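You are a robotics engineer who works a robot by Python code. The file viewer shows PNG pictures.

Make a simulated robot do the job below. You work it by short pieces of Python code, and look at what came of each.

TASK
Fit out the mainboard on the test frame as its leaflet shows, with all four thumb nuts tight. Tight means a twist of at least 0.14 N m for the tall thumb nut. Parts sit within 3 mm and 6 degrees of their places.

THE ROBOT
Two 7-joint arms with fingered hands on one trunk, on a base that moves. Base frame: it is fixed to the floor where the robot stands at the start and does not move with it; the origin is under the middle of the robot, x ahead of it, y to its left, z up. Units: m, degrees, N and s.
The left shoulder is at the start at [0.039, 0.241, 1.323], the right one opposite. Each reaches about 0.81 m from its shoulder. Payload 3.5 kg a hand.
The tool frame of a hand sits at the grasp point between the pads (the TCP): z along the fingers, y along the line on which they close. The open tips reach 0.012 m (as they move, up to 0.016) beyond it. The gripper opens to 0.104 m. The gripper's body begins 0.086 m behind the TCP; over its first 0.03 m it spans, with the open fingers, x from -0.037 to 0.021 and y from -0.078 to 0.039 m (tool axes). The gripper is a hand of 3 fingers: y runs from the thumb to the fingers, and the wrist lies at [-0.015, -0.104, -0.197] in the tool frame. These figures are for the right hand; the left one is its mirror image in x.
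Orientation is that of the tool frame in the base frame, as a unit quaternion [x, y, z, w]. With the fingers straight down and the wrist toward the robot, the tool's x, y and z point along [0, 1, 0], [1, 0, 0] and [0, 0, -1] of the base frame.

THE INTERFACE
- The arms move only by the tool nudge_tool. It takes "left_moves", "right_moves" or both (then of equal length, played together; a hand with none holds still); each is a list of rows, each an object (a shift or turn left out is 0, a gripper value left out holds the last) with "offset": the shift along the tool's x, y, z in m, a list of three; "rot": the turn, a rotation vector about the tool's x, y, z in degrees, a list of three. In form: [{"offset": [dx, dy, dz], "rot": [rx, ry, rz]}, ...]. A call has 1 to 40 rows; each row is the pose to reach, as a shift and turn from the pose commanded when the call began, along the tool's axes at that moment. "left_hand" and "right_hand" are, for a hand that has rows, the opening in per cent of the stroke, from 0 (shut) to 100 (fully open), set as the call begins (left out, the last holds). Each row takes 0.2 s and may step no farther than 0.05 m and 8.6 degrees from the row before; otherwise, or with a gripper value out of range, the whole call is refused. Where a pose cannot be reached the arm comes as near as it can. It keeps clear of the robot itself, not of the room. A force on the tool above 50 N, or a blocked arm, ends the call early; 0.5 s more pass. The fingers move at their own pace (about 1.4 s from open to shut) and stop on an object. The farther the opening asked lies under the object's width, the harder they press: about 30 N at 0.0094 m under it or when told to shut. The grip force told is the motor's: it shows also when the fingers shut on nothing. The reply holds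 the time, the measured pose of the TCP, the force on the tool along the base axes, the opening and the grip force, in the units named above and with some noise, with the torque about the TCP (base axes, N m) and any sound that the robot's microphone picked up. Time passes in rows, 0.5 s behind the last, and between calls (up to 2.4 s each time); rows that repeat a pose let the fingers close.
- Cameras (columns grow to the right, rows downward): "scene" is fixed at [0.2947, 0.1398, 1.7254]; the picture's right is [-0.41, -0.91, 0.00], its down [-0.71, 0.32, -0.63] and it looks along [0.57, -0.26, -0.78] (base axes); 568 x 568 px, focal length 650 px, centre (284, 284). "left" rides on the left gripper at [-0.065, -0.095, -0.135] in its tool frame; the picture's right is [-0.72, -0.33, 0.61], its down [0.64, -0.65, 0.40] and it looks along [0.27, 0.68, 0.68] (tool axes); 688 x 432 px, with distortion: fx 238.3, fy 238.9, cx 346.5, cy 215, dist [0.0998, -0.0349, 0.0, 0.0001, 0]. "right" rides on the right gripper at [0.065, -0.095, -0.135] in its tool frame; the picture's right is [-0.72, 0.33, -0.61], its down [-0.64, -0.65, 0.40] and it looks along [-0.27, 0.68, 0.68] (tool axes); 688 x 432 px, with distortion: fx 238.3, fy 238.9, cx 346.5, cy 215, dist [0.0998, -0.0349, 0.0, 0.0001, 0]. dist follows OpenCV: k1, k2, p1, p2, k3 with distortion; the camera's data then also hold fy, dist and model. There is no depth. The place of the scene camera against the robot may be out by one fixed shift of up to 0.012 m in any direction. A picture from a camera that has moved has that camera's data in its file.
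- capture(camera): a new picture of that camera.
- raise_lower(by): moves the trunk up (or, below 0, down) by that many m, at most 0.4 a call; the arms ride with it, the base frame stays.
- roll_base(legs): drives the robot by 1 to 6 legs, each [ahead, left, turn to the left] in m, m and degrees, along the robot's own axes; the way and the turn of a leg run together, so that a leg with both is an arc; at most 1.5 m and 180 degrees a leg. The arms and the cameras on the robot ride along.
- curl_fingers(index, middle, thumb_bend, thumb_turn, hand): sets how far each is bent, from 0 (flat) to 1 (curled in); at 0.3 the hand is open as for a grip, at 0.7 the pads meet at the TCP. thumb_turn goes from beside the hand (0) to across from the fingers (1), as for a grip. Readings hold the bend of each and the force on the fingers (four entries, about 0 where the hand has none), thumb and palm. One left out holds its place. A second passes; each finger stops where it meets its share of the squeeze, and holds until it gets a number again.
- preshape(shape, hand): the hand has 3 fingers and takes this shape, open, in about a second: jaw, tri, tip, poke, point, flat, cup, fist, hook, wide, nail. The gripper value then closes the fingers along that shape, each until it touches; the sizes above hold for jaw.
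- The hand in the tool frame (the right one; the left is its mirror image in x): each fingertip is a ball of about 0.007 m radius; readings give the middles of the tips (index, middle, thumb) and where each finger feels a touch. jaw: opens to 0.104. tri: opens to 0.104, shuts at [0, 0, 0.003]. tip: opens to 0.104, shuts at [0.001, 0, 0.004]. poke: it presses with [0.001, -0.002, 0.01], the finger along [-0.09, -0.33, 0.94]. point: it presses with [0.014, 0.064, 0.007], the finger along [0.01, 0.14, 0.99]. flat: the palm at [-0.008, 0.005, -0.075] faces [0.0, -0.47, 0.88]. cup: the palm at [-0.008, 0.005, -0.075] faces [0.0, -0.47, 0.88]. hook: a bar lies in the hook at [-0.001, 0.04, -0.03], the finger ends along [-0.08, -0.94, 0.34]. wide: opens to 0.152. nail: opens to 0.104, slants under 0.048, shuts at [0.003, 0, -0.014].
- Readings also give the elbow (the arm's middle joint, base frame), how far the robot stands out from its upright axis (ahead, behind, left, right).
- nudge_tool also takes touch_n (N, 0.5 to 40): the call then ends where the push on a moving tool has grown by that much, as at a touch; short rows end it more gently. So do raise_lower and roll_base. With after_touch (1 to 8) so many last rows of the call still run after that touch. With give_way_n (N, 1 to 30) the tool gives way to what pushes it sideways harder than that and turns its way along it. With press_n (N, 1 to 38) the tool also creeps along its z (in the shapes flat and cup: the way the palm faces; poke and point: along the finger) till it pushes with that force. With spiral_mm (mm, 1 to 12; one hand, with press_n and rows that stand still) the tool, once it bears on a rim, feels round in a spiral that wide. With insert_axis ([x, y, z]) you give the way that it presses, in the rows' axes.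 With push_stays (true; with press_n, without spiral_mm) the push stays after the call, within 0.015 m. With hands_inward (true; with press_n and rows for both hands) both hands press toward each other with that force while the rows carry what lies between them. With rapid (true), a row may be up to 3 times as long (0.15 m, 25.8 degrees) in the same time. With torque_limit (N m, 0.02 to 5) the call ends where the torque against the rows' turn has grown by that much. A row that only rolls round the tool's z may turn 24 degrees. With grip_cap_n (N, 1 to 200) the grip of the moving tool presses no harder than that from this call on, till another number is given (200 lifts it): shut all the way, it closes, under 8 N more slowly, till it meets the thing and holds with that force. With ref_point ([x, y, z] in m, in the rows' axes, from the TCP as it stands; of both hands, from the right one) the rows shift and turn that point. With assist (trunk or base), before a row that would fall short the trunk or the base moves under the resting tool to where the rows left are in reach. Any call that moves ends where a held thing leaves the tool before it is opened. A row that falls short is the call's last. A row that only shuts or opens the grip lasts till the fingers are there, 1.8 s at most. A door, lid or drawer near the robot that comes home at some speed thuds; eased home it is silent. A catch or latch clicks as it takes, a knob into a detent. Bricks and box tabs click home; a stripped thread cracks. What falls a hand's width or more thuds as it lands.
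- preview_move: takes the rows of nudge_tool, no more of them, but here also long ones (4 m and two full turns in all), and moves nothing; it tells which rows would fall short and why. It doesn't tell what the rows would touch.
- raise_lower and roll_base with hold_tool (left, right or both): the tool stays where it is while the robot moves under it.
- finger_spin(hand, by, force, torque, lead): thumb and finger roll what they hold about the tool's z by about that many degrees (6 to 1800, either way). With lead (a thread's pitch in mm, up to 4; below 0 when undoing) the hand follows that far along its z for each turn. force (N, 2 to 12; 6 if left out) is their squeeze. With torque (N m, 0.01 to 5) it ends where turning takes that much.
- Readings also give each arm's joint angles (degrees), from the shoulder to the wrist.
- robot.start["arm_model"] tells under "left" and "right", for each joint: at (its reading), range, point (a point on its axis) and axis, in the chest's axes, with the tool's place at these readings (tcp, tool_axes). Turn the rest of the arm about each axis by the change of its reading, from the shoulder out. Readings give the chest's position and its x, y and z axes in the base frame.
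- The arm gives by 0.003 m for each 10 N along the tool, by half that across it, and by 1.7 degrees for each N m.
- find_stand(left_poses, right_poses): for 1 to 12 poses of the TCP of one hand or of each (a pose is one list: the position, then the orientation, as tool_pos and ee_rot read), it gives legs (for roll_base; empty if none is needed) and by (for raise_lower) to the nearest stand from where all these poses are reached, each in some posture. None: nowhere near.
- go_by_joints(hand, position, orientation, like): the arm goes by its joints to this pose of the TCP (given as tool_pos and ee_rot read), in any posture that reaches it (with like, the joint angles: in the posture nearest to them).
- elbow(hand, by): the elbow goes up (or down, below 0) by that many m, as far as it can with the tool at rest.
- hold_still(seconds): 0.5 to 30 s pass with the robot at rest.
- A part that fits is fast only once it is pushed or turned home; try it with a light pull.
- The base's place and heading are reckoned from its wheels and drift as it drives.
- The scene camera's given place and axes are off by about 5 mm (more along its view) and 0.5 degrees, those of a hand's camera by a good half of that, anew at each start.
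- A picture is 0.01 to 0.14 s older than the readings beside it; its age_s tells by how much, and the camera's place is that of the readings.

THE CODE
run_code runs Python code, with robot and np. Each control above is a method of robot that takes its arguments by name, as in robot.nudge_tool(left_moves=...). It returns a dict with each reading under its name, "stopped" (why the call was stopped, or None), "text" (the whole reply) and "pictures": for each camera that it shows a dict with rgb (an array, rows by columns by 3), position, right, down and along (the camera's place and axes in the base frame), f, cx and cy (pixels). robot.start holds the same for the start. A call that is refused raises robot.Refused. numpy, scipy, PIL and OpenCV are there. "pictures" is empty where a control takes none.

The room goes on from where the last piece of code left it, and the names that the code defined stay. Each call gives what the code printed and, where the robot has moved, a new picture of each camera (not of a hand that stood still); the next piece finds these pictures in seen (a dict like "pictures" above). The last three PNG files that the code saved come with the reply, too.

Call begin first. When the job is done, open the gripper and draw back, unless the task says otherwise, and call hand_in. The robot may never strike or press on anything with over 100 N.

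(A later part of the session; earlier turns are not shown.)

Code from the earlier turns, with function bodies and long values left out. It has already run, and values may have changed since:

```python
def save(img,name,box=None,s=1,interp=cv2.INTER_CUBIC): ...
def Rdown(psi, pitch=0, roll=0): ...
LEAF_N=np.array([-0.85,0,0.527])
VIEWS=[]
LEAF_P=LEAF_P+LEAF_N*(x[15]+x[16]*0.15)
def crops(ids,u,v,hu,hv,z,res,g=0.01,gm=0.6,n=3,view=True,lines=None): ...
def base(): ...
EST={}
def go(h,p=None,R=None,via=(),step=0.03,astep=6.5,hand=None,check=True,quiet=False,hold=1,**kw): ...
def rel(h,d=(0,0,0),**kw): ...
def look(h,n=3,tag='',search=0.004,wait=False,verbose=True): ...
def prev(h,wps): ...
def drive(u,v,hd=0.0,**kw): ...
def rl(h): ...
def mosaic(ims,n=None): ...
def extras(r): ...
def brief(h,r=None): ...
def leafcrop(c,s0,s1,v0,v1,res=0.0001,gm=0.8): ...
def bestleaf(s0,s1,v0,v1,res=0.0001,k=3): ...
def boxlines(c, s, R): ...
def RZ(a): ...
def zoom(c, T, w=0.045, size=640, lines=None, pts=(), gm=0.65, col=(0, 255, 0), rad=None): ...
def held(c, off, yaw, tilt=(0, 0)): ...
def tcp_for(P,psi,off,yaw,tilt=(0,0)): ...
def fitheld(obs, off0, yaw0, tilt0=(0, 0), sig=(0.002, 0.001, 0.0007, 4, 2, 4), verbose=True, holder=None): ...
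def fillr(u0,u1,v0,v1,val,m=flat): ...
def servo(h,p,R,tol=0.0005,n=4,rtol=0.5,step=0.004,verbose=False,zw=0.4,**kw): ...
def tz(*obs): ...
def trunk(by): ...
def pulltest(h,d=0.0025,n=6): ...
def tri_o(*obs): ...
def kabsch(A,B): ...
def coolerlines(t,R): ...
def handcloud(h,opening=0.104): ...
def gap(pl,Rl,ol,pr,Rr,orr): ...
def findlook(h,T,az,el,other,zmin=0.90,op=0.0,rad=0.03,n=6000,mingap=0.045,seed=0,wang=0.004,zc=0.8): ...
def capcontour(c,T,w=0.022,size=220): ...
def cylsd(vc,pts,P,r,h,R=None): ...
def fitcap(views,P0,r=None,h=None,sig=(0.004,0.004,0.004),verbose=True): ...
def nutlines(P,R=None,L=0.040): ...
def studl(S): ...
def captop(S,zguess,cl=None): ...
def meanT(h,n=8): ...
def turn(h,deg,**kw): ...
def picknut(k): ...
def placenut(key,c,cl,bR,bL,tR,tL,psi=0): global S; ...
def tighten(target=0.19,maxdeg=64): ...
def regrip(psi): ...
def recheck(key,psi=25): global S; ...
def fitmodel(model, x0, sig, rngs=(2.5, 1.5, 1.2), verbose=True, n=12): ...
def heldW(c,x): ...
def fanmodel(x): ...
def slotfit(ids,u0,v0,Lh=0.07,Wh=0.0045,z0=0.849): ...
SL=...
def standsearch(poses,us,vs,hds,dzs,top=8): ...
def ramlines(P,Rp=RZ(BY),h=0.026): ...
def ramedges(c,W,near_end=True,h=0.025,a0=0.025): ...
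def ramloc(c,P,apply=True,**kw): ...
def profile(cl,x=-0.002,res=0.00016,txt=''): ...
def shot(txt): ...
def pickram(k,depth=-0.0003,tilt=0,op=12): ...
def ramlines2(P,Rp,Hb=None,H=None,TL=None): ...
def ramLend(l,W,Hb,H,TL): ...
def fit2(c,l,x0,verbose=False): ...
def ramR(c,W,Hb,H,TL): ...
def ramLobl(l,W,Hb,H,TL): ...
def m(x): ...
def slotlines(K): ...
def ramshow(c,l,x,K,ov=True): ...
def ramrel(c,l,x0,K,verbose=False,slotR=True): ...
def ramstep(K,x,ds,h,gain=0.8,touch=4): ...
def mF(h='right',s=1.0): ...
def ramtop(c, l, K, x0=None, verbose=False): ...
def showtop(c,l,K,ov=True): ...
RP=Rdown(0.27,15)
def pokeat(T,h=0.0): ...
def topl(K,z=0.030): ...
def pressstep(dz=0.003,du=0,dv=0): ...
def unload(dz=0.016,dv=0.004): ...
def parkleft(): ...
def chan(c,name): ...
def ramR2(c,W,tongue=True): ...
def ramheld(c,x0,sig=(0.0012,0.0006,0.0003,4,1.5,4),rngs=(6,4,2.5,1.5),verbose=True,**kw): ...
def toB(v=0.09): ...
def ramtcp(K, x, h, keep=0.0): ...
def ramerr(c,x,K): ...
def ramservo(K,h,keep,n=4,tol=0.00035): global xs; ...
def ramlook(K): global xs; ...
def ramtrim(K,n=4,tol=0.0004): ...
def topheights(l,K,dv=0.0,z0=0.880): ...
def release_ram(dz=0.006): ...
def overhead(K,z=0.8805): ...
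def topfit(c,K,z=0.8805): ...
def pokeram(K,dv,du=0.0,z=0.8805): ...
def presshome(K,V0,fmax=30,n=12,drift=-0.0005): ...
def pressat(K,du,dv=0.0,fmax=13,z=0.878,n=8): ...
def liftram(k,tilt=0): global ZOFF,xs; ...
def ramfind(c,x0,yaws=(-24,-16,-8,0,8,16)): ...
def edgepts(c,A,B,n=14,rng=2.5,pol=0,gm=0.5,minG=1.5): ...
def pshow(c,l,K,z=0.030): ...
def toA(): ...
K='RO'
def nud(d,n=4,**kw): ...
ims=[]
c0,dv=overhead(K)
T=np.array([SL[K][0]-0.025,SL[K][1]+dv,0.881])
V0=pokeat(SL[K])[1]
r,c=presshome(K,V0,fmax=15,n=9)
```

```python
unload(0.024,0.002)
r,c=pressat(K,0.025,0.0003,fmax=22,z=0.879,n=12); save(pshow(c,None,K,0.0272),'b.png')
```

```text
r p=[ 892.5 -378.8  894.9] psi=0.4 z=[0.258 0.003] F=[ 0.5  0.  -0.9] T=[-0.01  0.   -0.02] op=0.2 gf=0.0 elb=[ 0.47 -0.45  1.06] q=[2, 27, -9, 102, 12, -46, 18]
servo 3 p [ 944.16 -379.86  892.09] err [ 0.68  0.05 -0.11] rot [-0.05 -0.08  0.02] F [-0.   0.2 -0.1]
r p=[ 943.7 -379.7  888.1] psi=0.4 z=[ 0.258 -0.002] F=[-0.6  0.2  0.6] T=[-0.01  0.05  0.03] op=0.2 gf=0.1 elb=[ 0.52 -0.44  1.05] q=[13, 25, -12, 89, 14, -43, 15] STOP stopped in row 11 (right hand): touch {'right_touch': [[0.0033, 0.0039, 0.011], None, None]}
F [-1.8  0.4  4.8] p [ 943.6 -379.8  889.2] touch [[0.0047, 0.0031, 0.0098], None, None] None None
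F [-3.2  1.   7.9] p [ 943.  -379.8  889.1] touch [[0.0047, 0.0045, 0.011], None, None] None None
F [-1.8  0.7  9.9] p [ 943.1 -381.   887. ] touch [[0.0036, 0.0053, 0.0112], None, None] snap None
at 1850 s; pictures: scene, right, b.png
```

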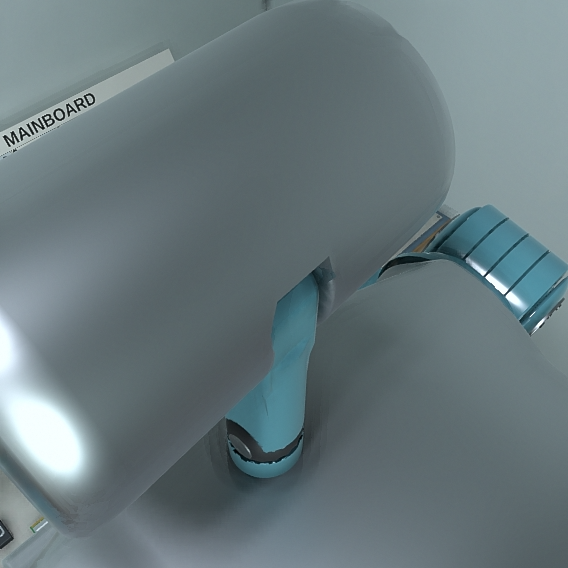

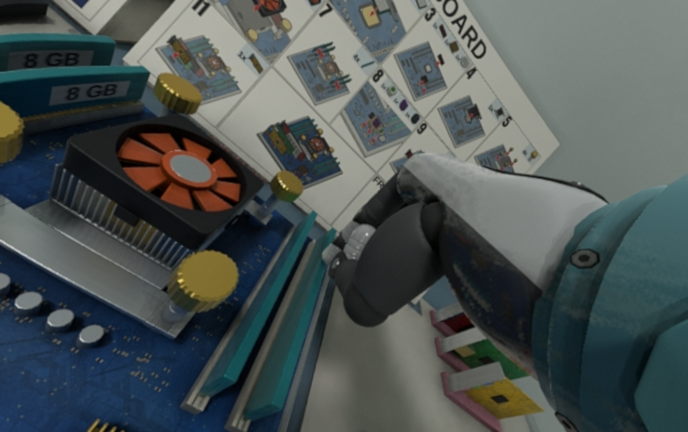

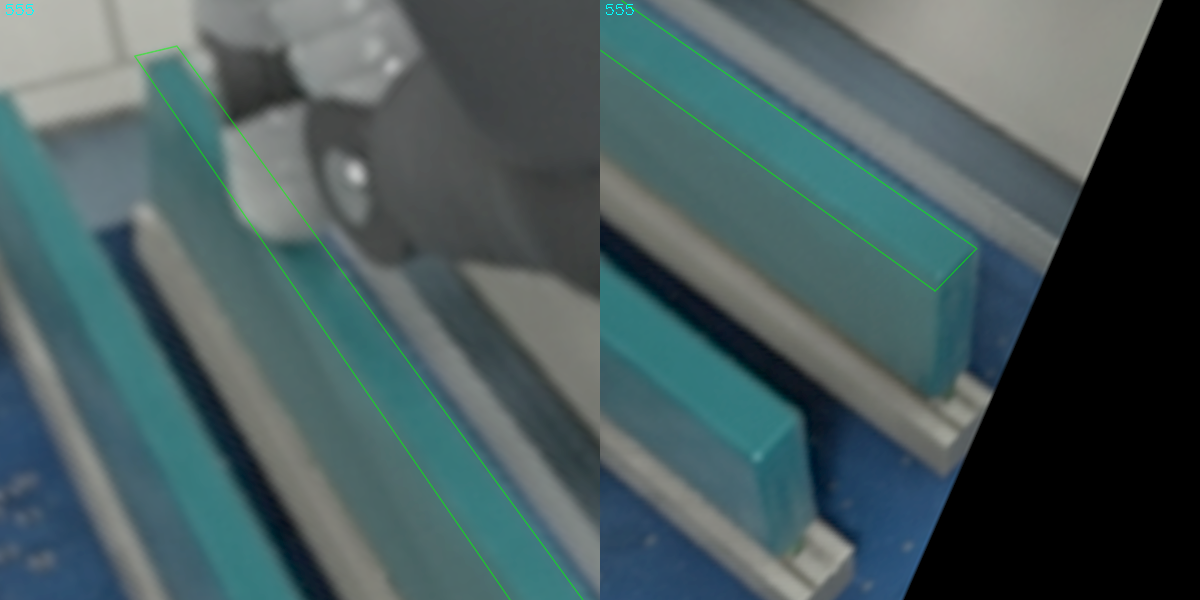

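```python
unload(0.018,0.001)
r,c=pressat('RO',-0.008,0.0,fmax=14,z=0.8775); ims=[zoom(c,SL['RO']+[-0.06,0,0.015],0.03,500,topl('RO',0.0272))]; unload(0.022,0.001)
r,c=pressat('RI',-0.012,0.001,fmax=14,z=0.878); ims+=[zoom(c,SL['RI']+[-0.06,0,0.015],0.03,500,topl('RI',0.0272))]; unload(0.022,0.001)
r=go('right',pokeat(SL['LO']+[0,0,0.0275],0.03),RP,via=[(EST['right'][0]+[0,0,0.045],RP),(pokeat(SL['LO']+[0,0,0.0275],0.06),RP)],quiet=True); c=look('right',verbose=False)
r,c=pressat('LO',-0.005,0.0012,fmax=12,z=0.8775); ims+=[zoom(c,SL['LO']+[-0.06,0,0.015],0.03,500,topl('LO',0.0272))]; unload(0.02,0.001)
r=rel('right',(0,0,0.05),step=0.012,quiet=True)
save(mosaic(ims),'a.png')
```

```text
r p=[ 941.6 -381.5  898.7] psi=0.4 z=[0.257 0.   ] F=[-0.1  0.   0.2] T=[0.   0.03 0.  ] op=0.2 gf=0.0 elb=[ 0.52 -0.44  1.06] q=[13, 26, -12, 91, 15, -44, 15]
servo 3 p [ 910.73 -380.48  890.69] err [ 0.25 -0.27 -0.01] rot [-0.13  0.15 -0.01] F [ 0.1 -0.4  0.5]
r p=[ 911.2 -379.6  885.5] psi=0.3 z=[ 0.252 -0.004] F=[0.2 0.2 0.9] T=[ 0.01 -0.01 -0.02] op=0.2 gf=0.3 elb=[ 0.48 -0.44  1.05] q=[6, 26, -10, 96, 13, -44, 17] STOP stopped in row 12 (right hand): touch {'right_touch': [[0.0048, 0.003, 0.0111], None, None]}
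F [0.4 1.  6.7] p [ 911.1 -380.6  887.4] touch [[0.005, 0.0028, 0.0106], None, None] None None
F [1.7 0.8 8.4] p [ 912.5 -381.   886.3] touch [[0.0058, 0.0005, 0.01], None, None] None None
F [2.2 0.2 7.6] p [ 912.5 -379.9  886. ] touch [[0.0062, -0.0063, 0.0072], None, None] None None
F [-0.1  1.  11.3] p [ 913.1 -379.9  885.7] touch [[0.0055, -0.0088, 0.006], None, None] None None
F [-0.8  1.6 15.6] p [ 913.7 -380.1  885.1] touch [[0.006, -0.0091, 0.0066], None, None] None None
r p=[ 912.3 -381.6  895.3] psi=0.4 z=[ 0.255 -0.004] F=[ 0.   1.5 -0.4] T=[-0.02  0.01 -0.01] op=0.2 gf=0.1 elb=[ 0.49 -0.44  1.06] q=[7, 27, -10, 97, 13, -46, 17]
servo 1 p [ 906.21 -356.35  890.9 ] err [-0.18 -0.14 -0.3 ] rot [ 0.22 -0.2  -0.02] F [ 0.4 -0.  -0.1]
r p=[ 905.3 -356.5  885.6] psi=0.2 z=[0.26  0.002] F=[ 0.5 -0.4  1. ] T=[ 0.02 -0.02 -0.03] op=0.2 gf=0.0 elb=[ 0.48 -0.43  1.05] q=[5, 23, -11, 98, 9, -45, 18] STOP stopped in row 12 (right hand): touch {'right_touch': [[0.0026, 0.0026, 0.0113], None, None]}
F [0.7 0.1 1.2] p [ 906.8 -356.9  887. ] touch [[0.0032, 0.0029, 0.0104], None, None] None None
F [-2.3  0.1  6.3] p [ 906.8 -356.   887. ] touch [[0.0031, 0.003, 0.0109], None, None] None None
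F [1.5 1.3 9.2] p [ 907.7 -357.3  886.3] touch [[0.0038, 0.0046, 0.0111], None, None] None None
F [ 3.7  0.4 11.5] p [ 910.2 -357.9  885.3] touch [[0.0038, 0.0035, 0.0086], None, None] None None
F [ 3.2  0.6 15.3] p [ 910.6 -357.8  885.1] touch [[0.0041, 0.0027, 0.009], None, None] None None
r p=[ 908.6 -357.3  896.8] psi=0.4 z=[0.259 0.004] F=[-0.1 -0.7  0.1] T=[-0.01 -0.01  0.01] op=0.2 gf=0.1 elb=[ 0.48 -0.43  1.05] q=[6, 24, -11, 100, 10, -47, 18]
servo 2 p [ 912.15 -182.92  890.88] err [-0.53  0.19  0.17] rot [-0.12  0.14  0.03] F [-0.2 -0.3 -0.3]
r p=[ 911.  -182.6  885.7] psi=0.6 z=[ 0.255 -0.001] F=[-0.1 -0.8  1.1] T=[ 0.01 -0.   -0.06] op=0.2 gf=0.0 elb=[ 0.53 -0.36  1.04] q=[16, 11, -35, 94, -15, -57, 43] STOP stopped in row 13 (right hand): touch {'right_touch': [[0.0032, 0.0027, 0.0114], None, None]}
F [-0.2 -0.2  0.6] p [ 911.5 -184.7  886.3] touch None None None
F [-2.8  0.9  7. ] p [ 911.5 -183.6  886.3] touch [[0.0038, 0.0016, 0.0096], None, None] None None
F [0.6 0.9 9.1] p [ 911.8 -183.5  885.5] touch [[0.0045, 0.0052, 0.0099], None, None] None None
F [-1.7  1.6 13.8] p [ 911.6 -183.6  885.3] touch [[0.0034, 0.0045, 0.0102], None, None] None None
r p=[ 910.6 -185.   895.7] psi=0.6 z=[ 0.255 -0.001] F=[-0.3  0.5  0.8] T=[-0.03 -0.04  0.01] op=0.2 gf=0.0 elb=[ 0.53 -0.36  1.04] q=[16, 12, -35, 96, -15, -58, 42]
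at 1906 s; pictures: scene, right, a.png
```

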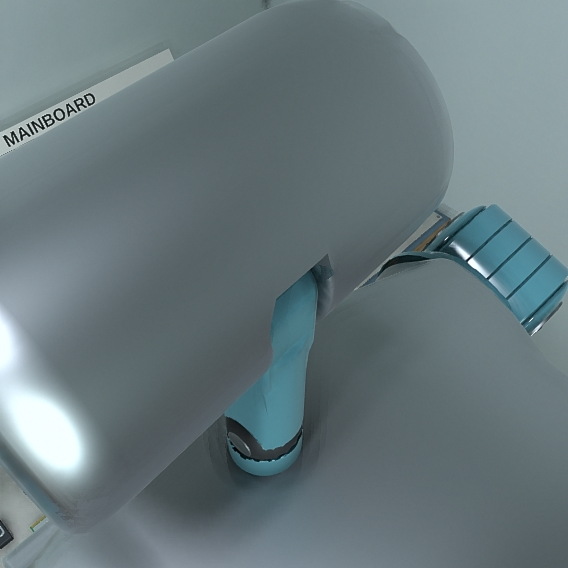

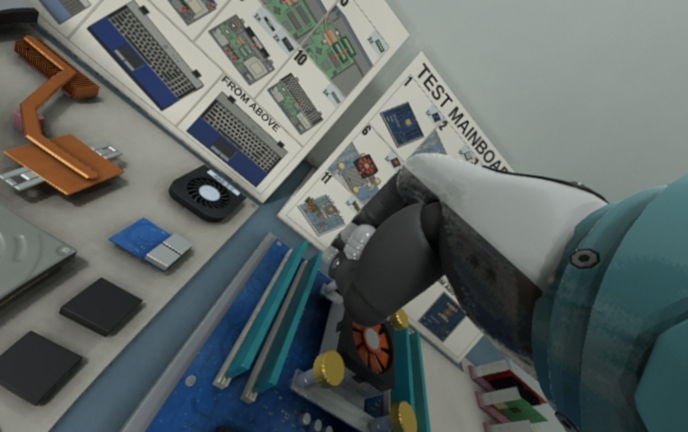

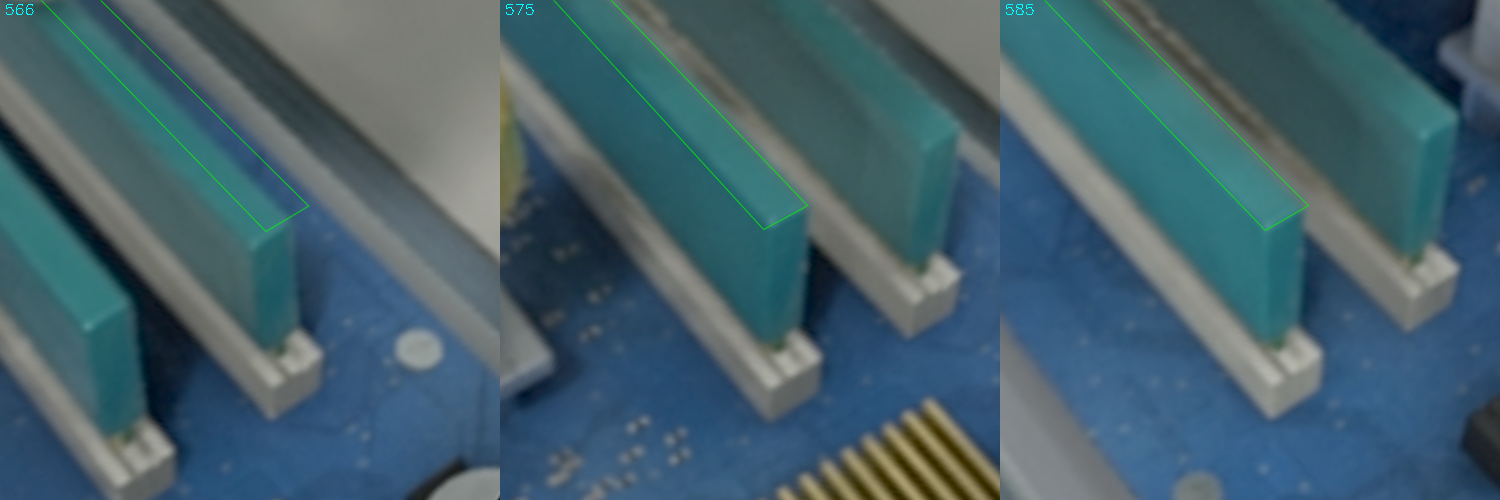

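```python
VS=[]
for p,R in (([0.88,-0.40,0.93],Rdown(0)),([0.83,-0.42,0.885],Rdown(0)),([0.80,-0.42,0.885],Rdown(-25)),([0.83,-0.43,0.885],Rdown(25))):
    r=go('right',p,R,via=[([0.89,-0.36,0.95],Rdown(0))] if not VS else [],quiet=True); VS.append(look('right',5)['id'])
print(VS)
save(crops(VS,0.772,-0.362,0.018,0.04,0.849,0.0001,g=0.005,n=2),'a.png')
r=go('right',[0.97,-0.42,0.97],Rdown(0,25),via=[([0.86,-0.43,0.94],Rdown(10))],quiet=True); c=look('right',6)
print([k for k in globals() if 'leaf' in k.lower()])
```

```text
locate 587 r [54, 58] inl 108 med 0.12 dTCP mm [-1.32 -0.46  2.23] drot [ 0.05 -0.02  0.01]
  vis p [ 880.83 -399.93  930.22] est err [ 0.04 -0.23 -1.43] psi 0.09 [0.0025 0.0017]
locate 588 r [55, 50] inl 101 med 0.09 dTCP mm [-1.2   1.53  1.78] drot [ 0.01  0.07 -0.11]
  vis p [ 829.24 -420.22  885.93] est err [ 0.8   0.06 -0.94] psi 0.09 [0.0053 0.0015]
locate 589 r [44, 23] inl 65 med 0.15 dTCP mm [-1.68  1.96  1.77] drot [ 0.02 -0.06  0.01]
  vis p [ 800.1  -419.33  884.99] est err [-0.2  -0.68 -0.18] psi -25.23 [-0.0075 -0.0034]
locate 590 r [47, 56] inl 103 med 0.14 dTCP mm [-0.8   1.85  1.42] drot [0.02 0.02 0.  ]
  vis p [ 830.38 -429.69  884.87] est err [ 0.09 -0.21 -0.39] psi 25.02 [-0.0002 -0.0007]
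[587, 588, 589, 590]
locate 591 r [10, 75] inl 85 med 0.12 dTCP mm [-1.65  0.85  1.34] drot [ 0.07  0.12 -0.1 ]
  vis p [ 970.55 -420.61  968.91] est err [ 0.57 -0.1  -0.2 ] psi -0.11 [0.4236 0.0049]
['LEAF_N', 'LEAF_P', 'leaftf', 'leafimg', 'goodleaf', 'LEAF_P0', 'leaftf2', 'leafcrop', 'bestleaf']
at 1915 s; pictures: scene, right, a.png
```

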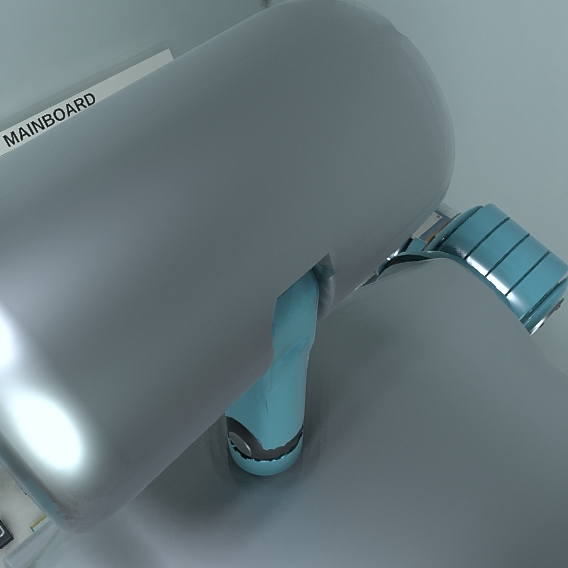

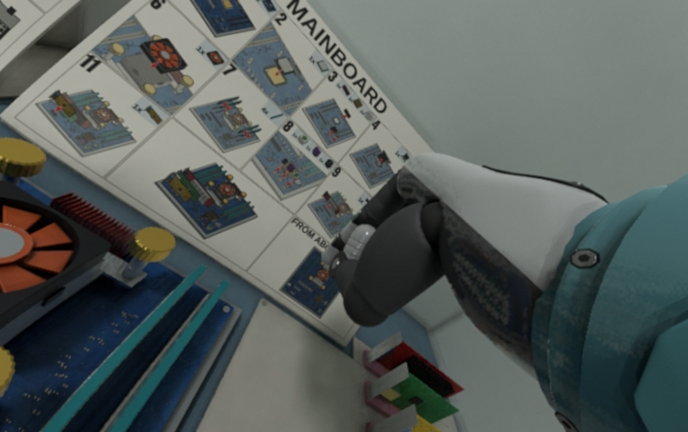

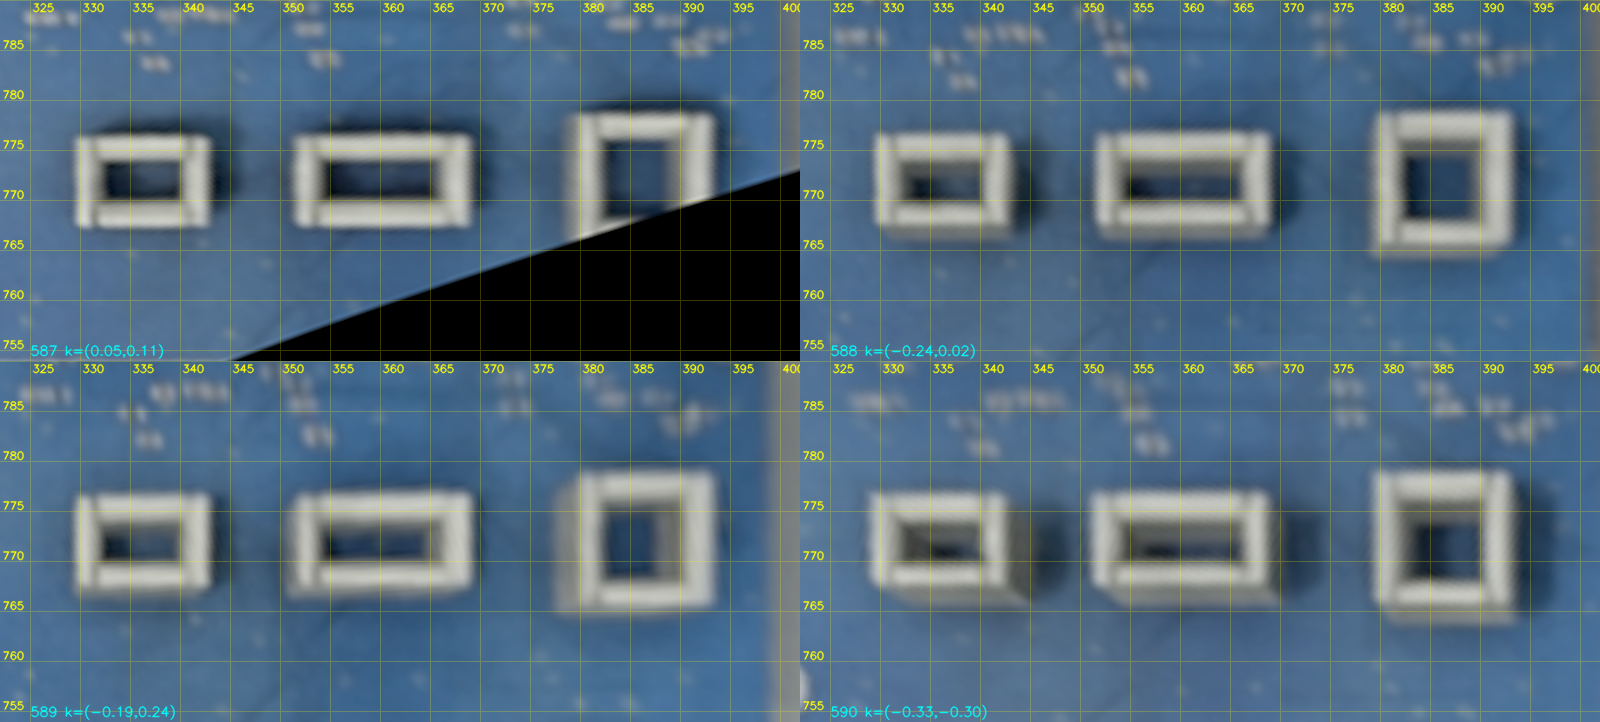

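```python
SK={'buz':np.array([0.7720,-0.3362,0.850]),'pur':np.array([0.7721,-0.3603,0.850]),'btn':np.array([0.7722,-0.3864,0.850])}
```

```text
at 1915 s; pictures: none, as the robot has not moved
```

```python
im,_=leafcrop(VIEWS[591],-0.02,0.30,-0.62,-0.13,0.0005); save(im,'a.png'); print(im.shape)
```

```text
(640, 980, 3)
at 1915 s; pictures: a.png
```

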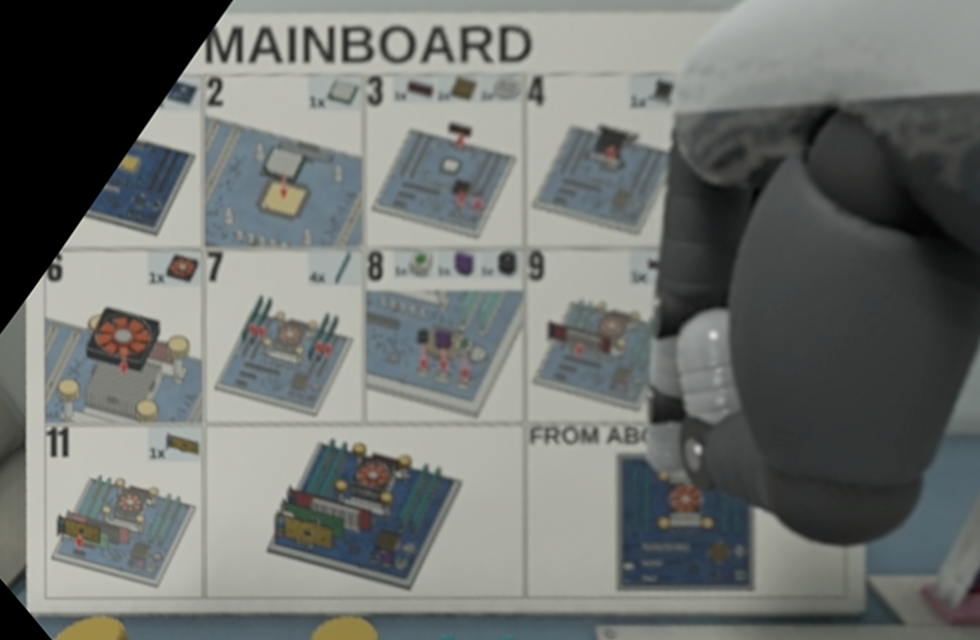

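```python
S2=lambda y:0.30-y*0.0005; V2=lambda x:-0.13-x*0.0005
a=bestleaf(S2(425),S2(248),V2(527),V2(363),0.00011,2)
b=bestleaf(S2(595),S2(432),V2(470),V2(260),0.00013,2)
save(mosaic(a),'a.png'); save(mosaic(b),'b.png')
```

```text
[(np.float32(0.00072171073), 3), (np.float32(0.0009695109), 6)]
[(np.float32(0.0007533135), 65), (np.float32(0.00082265824), 6)]
at 1915 s; pictures: a.png, b.png
```

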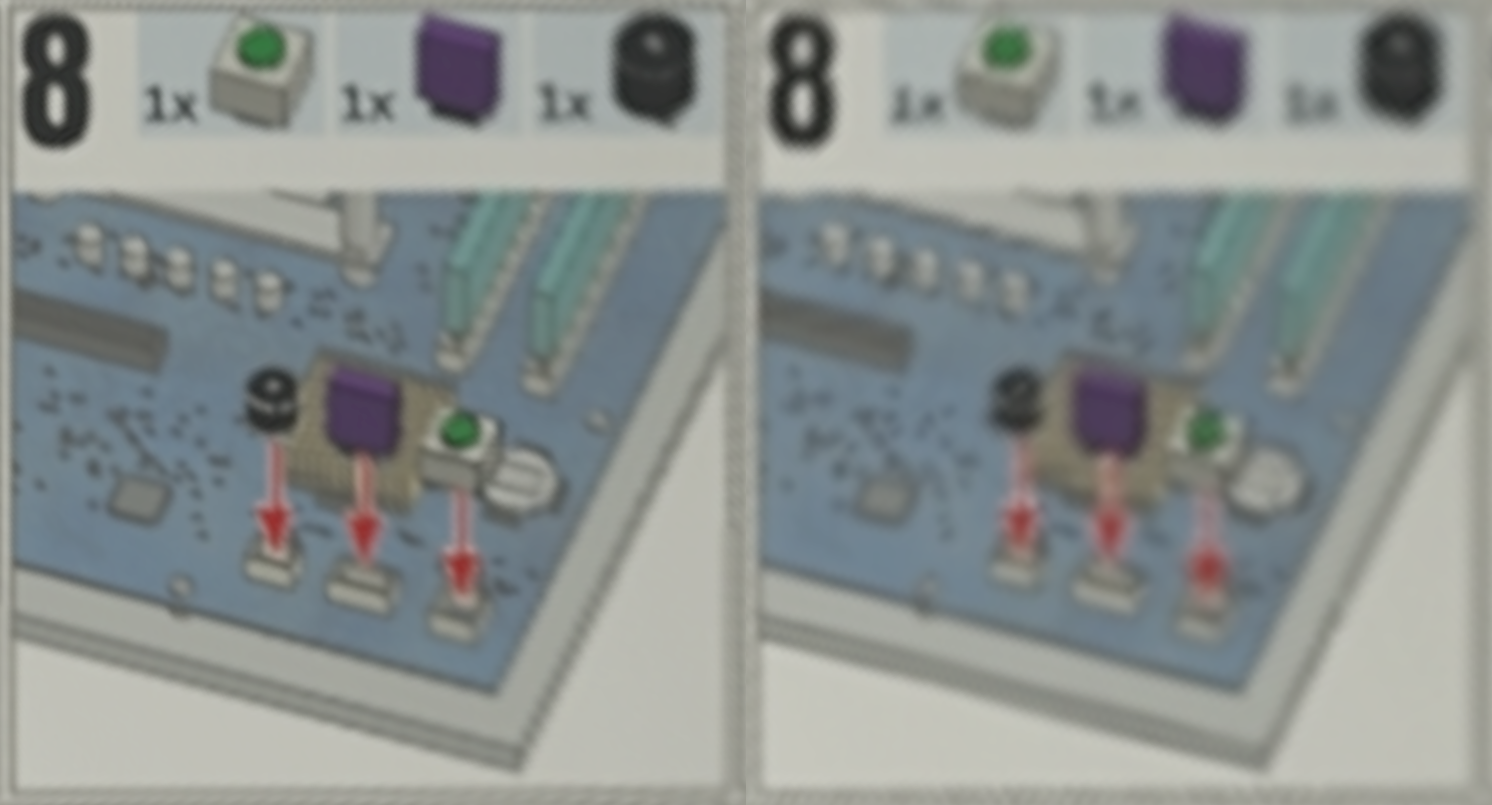

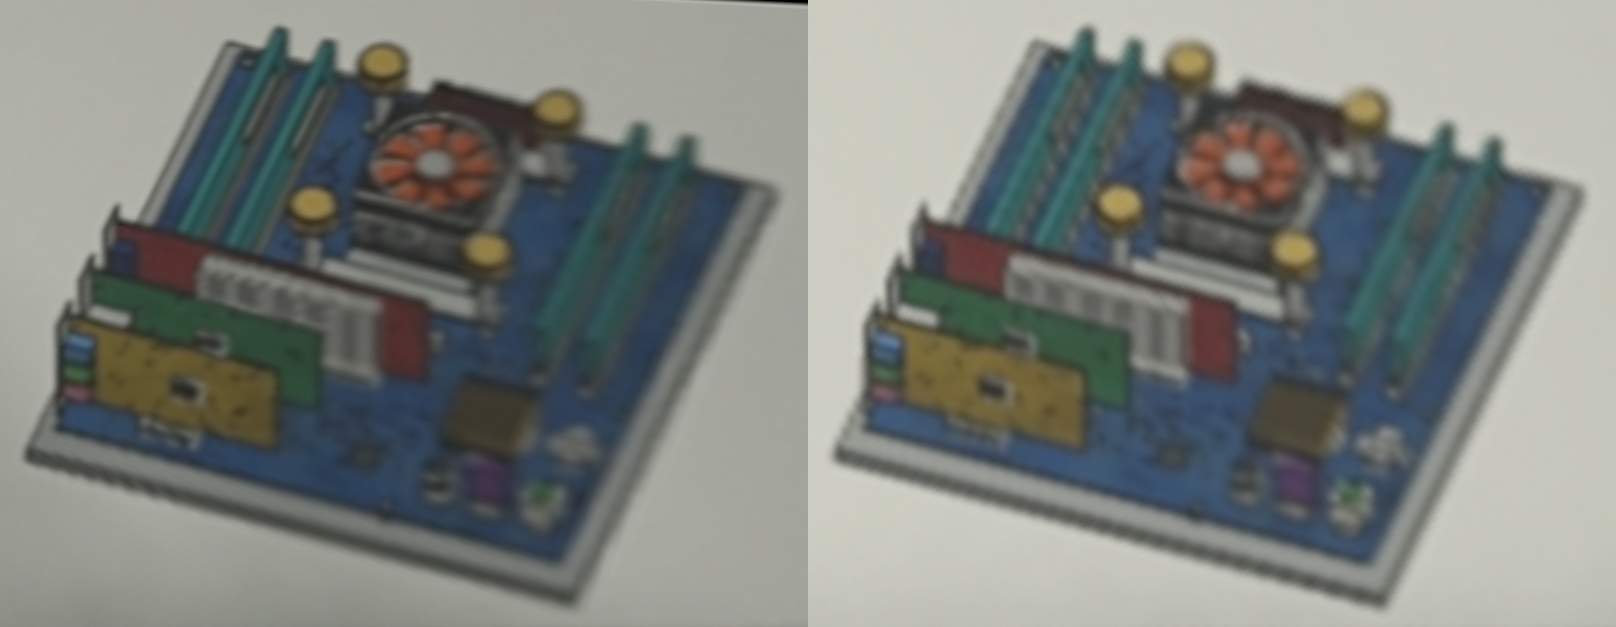

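```python
import inspect
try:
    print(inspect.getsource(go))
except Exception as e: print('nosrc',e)
print(EST['right'][0],EST['left'][0],base())
print([k for k in VIEWS[297].keys()])
ims=[]
for i in [297,298,299,386,452,515]:
    ims.append(zoom(VIEWS[i],np.array([0.768,-0.732,0.84]),w=0.08,size=500))
print(type(ims[0]))
save(mosaic(ims,3),'a.png')
```

```text
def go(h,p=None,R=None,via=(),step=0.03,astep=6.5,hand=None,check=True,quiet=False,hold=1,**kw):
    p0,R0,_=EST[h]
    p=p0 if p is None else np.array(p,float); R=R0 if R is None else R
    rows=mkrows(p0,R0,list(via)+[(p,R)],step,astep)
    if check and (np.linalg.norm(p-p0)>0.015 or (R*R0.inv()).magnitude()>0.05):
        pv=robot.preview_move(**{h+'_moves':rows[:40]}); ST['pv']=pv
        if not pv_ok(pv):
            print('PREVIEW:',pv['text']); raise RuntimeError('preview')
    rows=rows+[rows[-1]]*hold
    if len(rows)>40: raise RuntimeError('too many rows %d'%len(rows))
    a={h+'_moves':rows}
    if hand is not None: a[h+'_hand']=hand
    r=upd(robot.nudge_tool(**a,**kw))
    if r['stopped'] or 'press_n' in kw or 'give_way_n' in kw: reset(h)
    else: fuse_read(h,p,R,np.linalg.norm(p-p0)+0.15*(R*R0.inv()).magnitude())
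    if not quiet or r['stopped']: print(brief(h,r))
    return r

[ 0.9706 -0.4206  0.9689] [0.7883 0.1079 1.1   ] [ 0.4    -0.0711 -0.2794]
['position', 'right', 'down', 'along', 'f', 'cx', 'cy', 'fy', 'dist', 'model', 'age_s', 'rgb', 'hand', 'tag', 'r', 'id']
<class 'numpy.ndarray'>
at 1915 s; pictures: a.png
```

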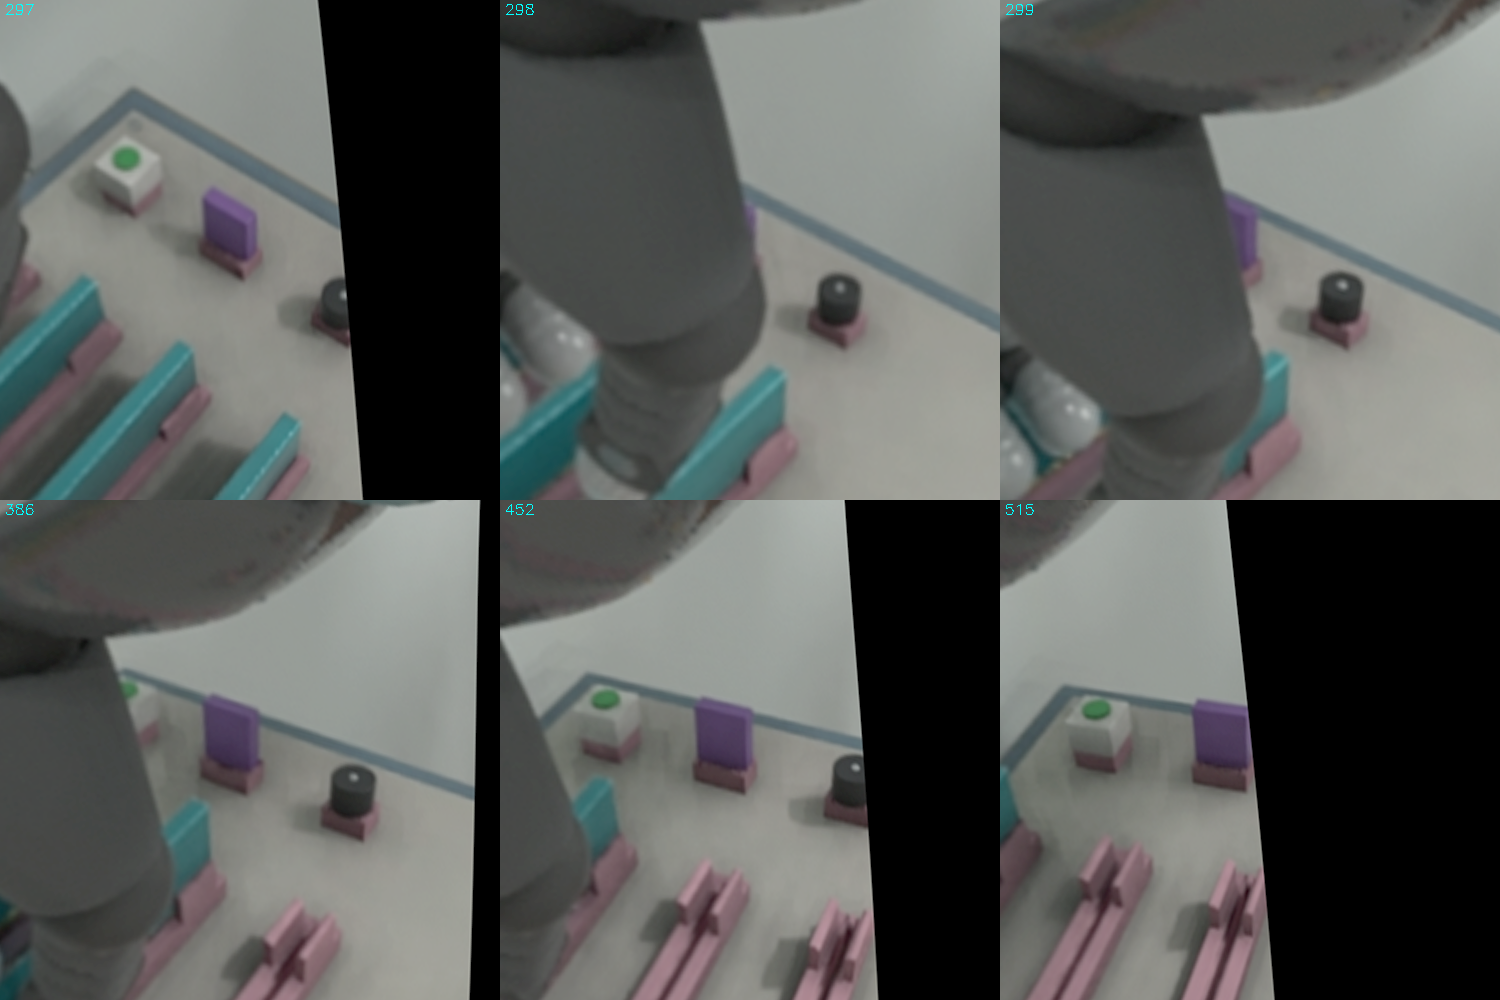

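```python
print(SK)
save(crops([587,588,589,590],0.79,-0.36,0.045,0.06,0.85,0.0002,n=2),'a.png')
save(mosaic([zoom(VIEWS[i],np.array([0.785,-0.36,0.85]),w=0.06,size=600) for i in [587,588,589,590]],2),'b.png')
```

```text
{'buz': array([ 0.772 , -0.3362,  0.85  ]), 'pur': array([ 0.7721, -0.3603,  0.85  ]), 'btn': array([ 0.7722, -0.3864,  0.85  ])}
at 1915 s; pictures: a.png, b.png
```

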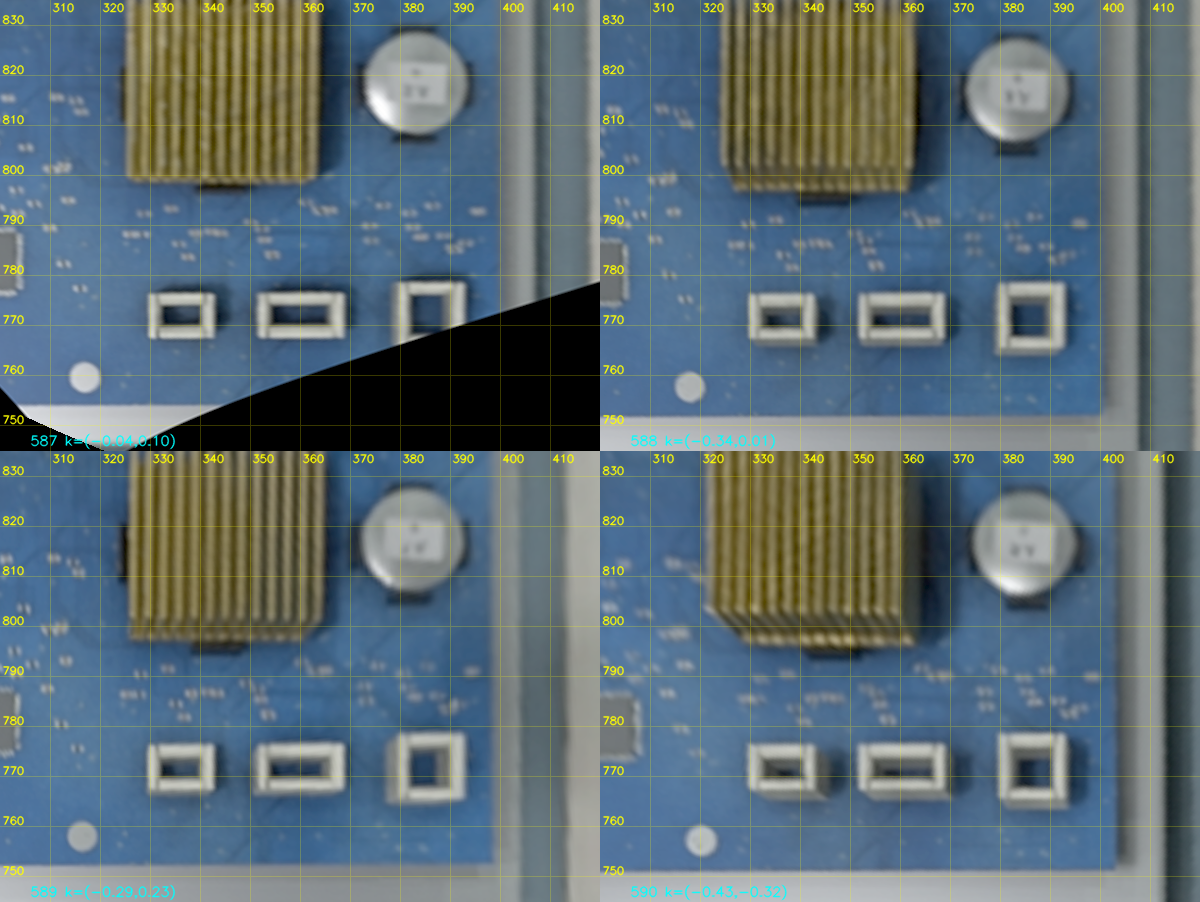

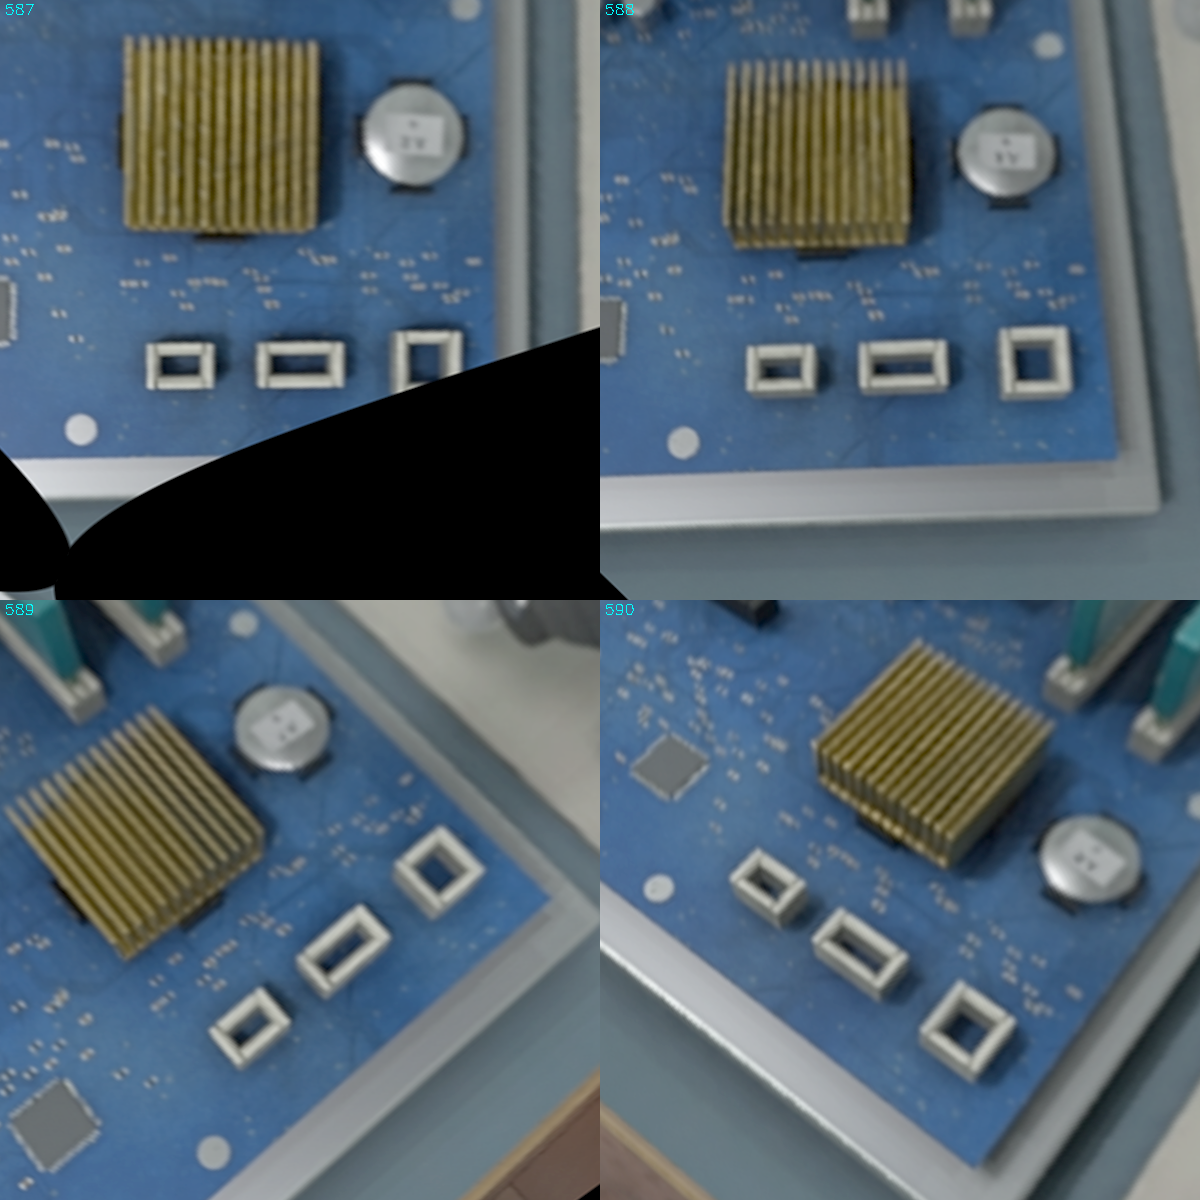

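```python
print(LEAF_P,LEAF_N)
ims=bestleaf(-0.02,0.30,-0.60,-0.10,0.00035,3)
print([i.shape for i in ims])
save(ims[0],'a.png'); save(ims[1],'b.png')
```

```text
[1.0485 0.     0.8333] [-0.85   0.     0.527]
[(np.float32(0.006784914), 334), (np.float32(0.006784914), 336), (np.float32(0.006784914), 338)]
[(915, 1429, 3), (915, 1429, 3), (915, 1429, 3)]
at 1915 s; pictures: a.png, b.png
```

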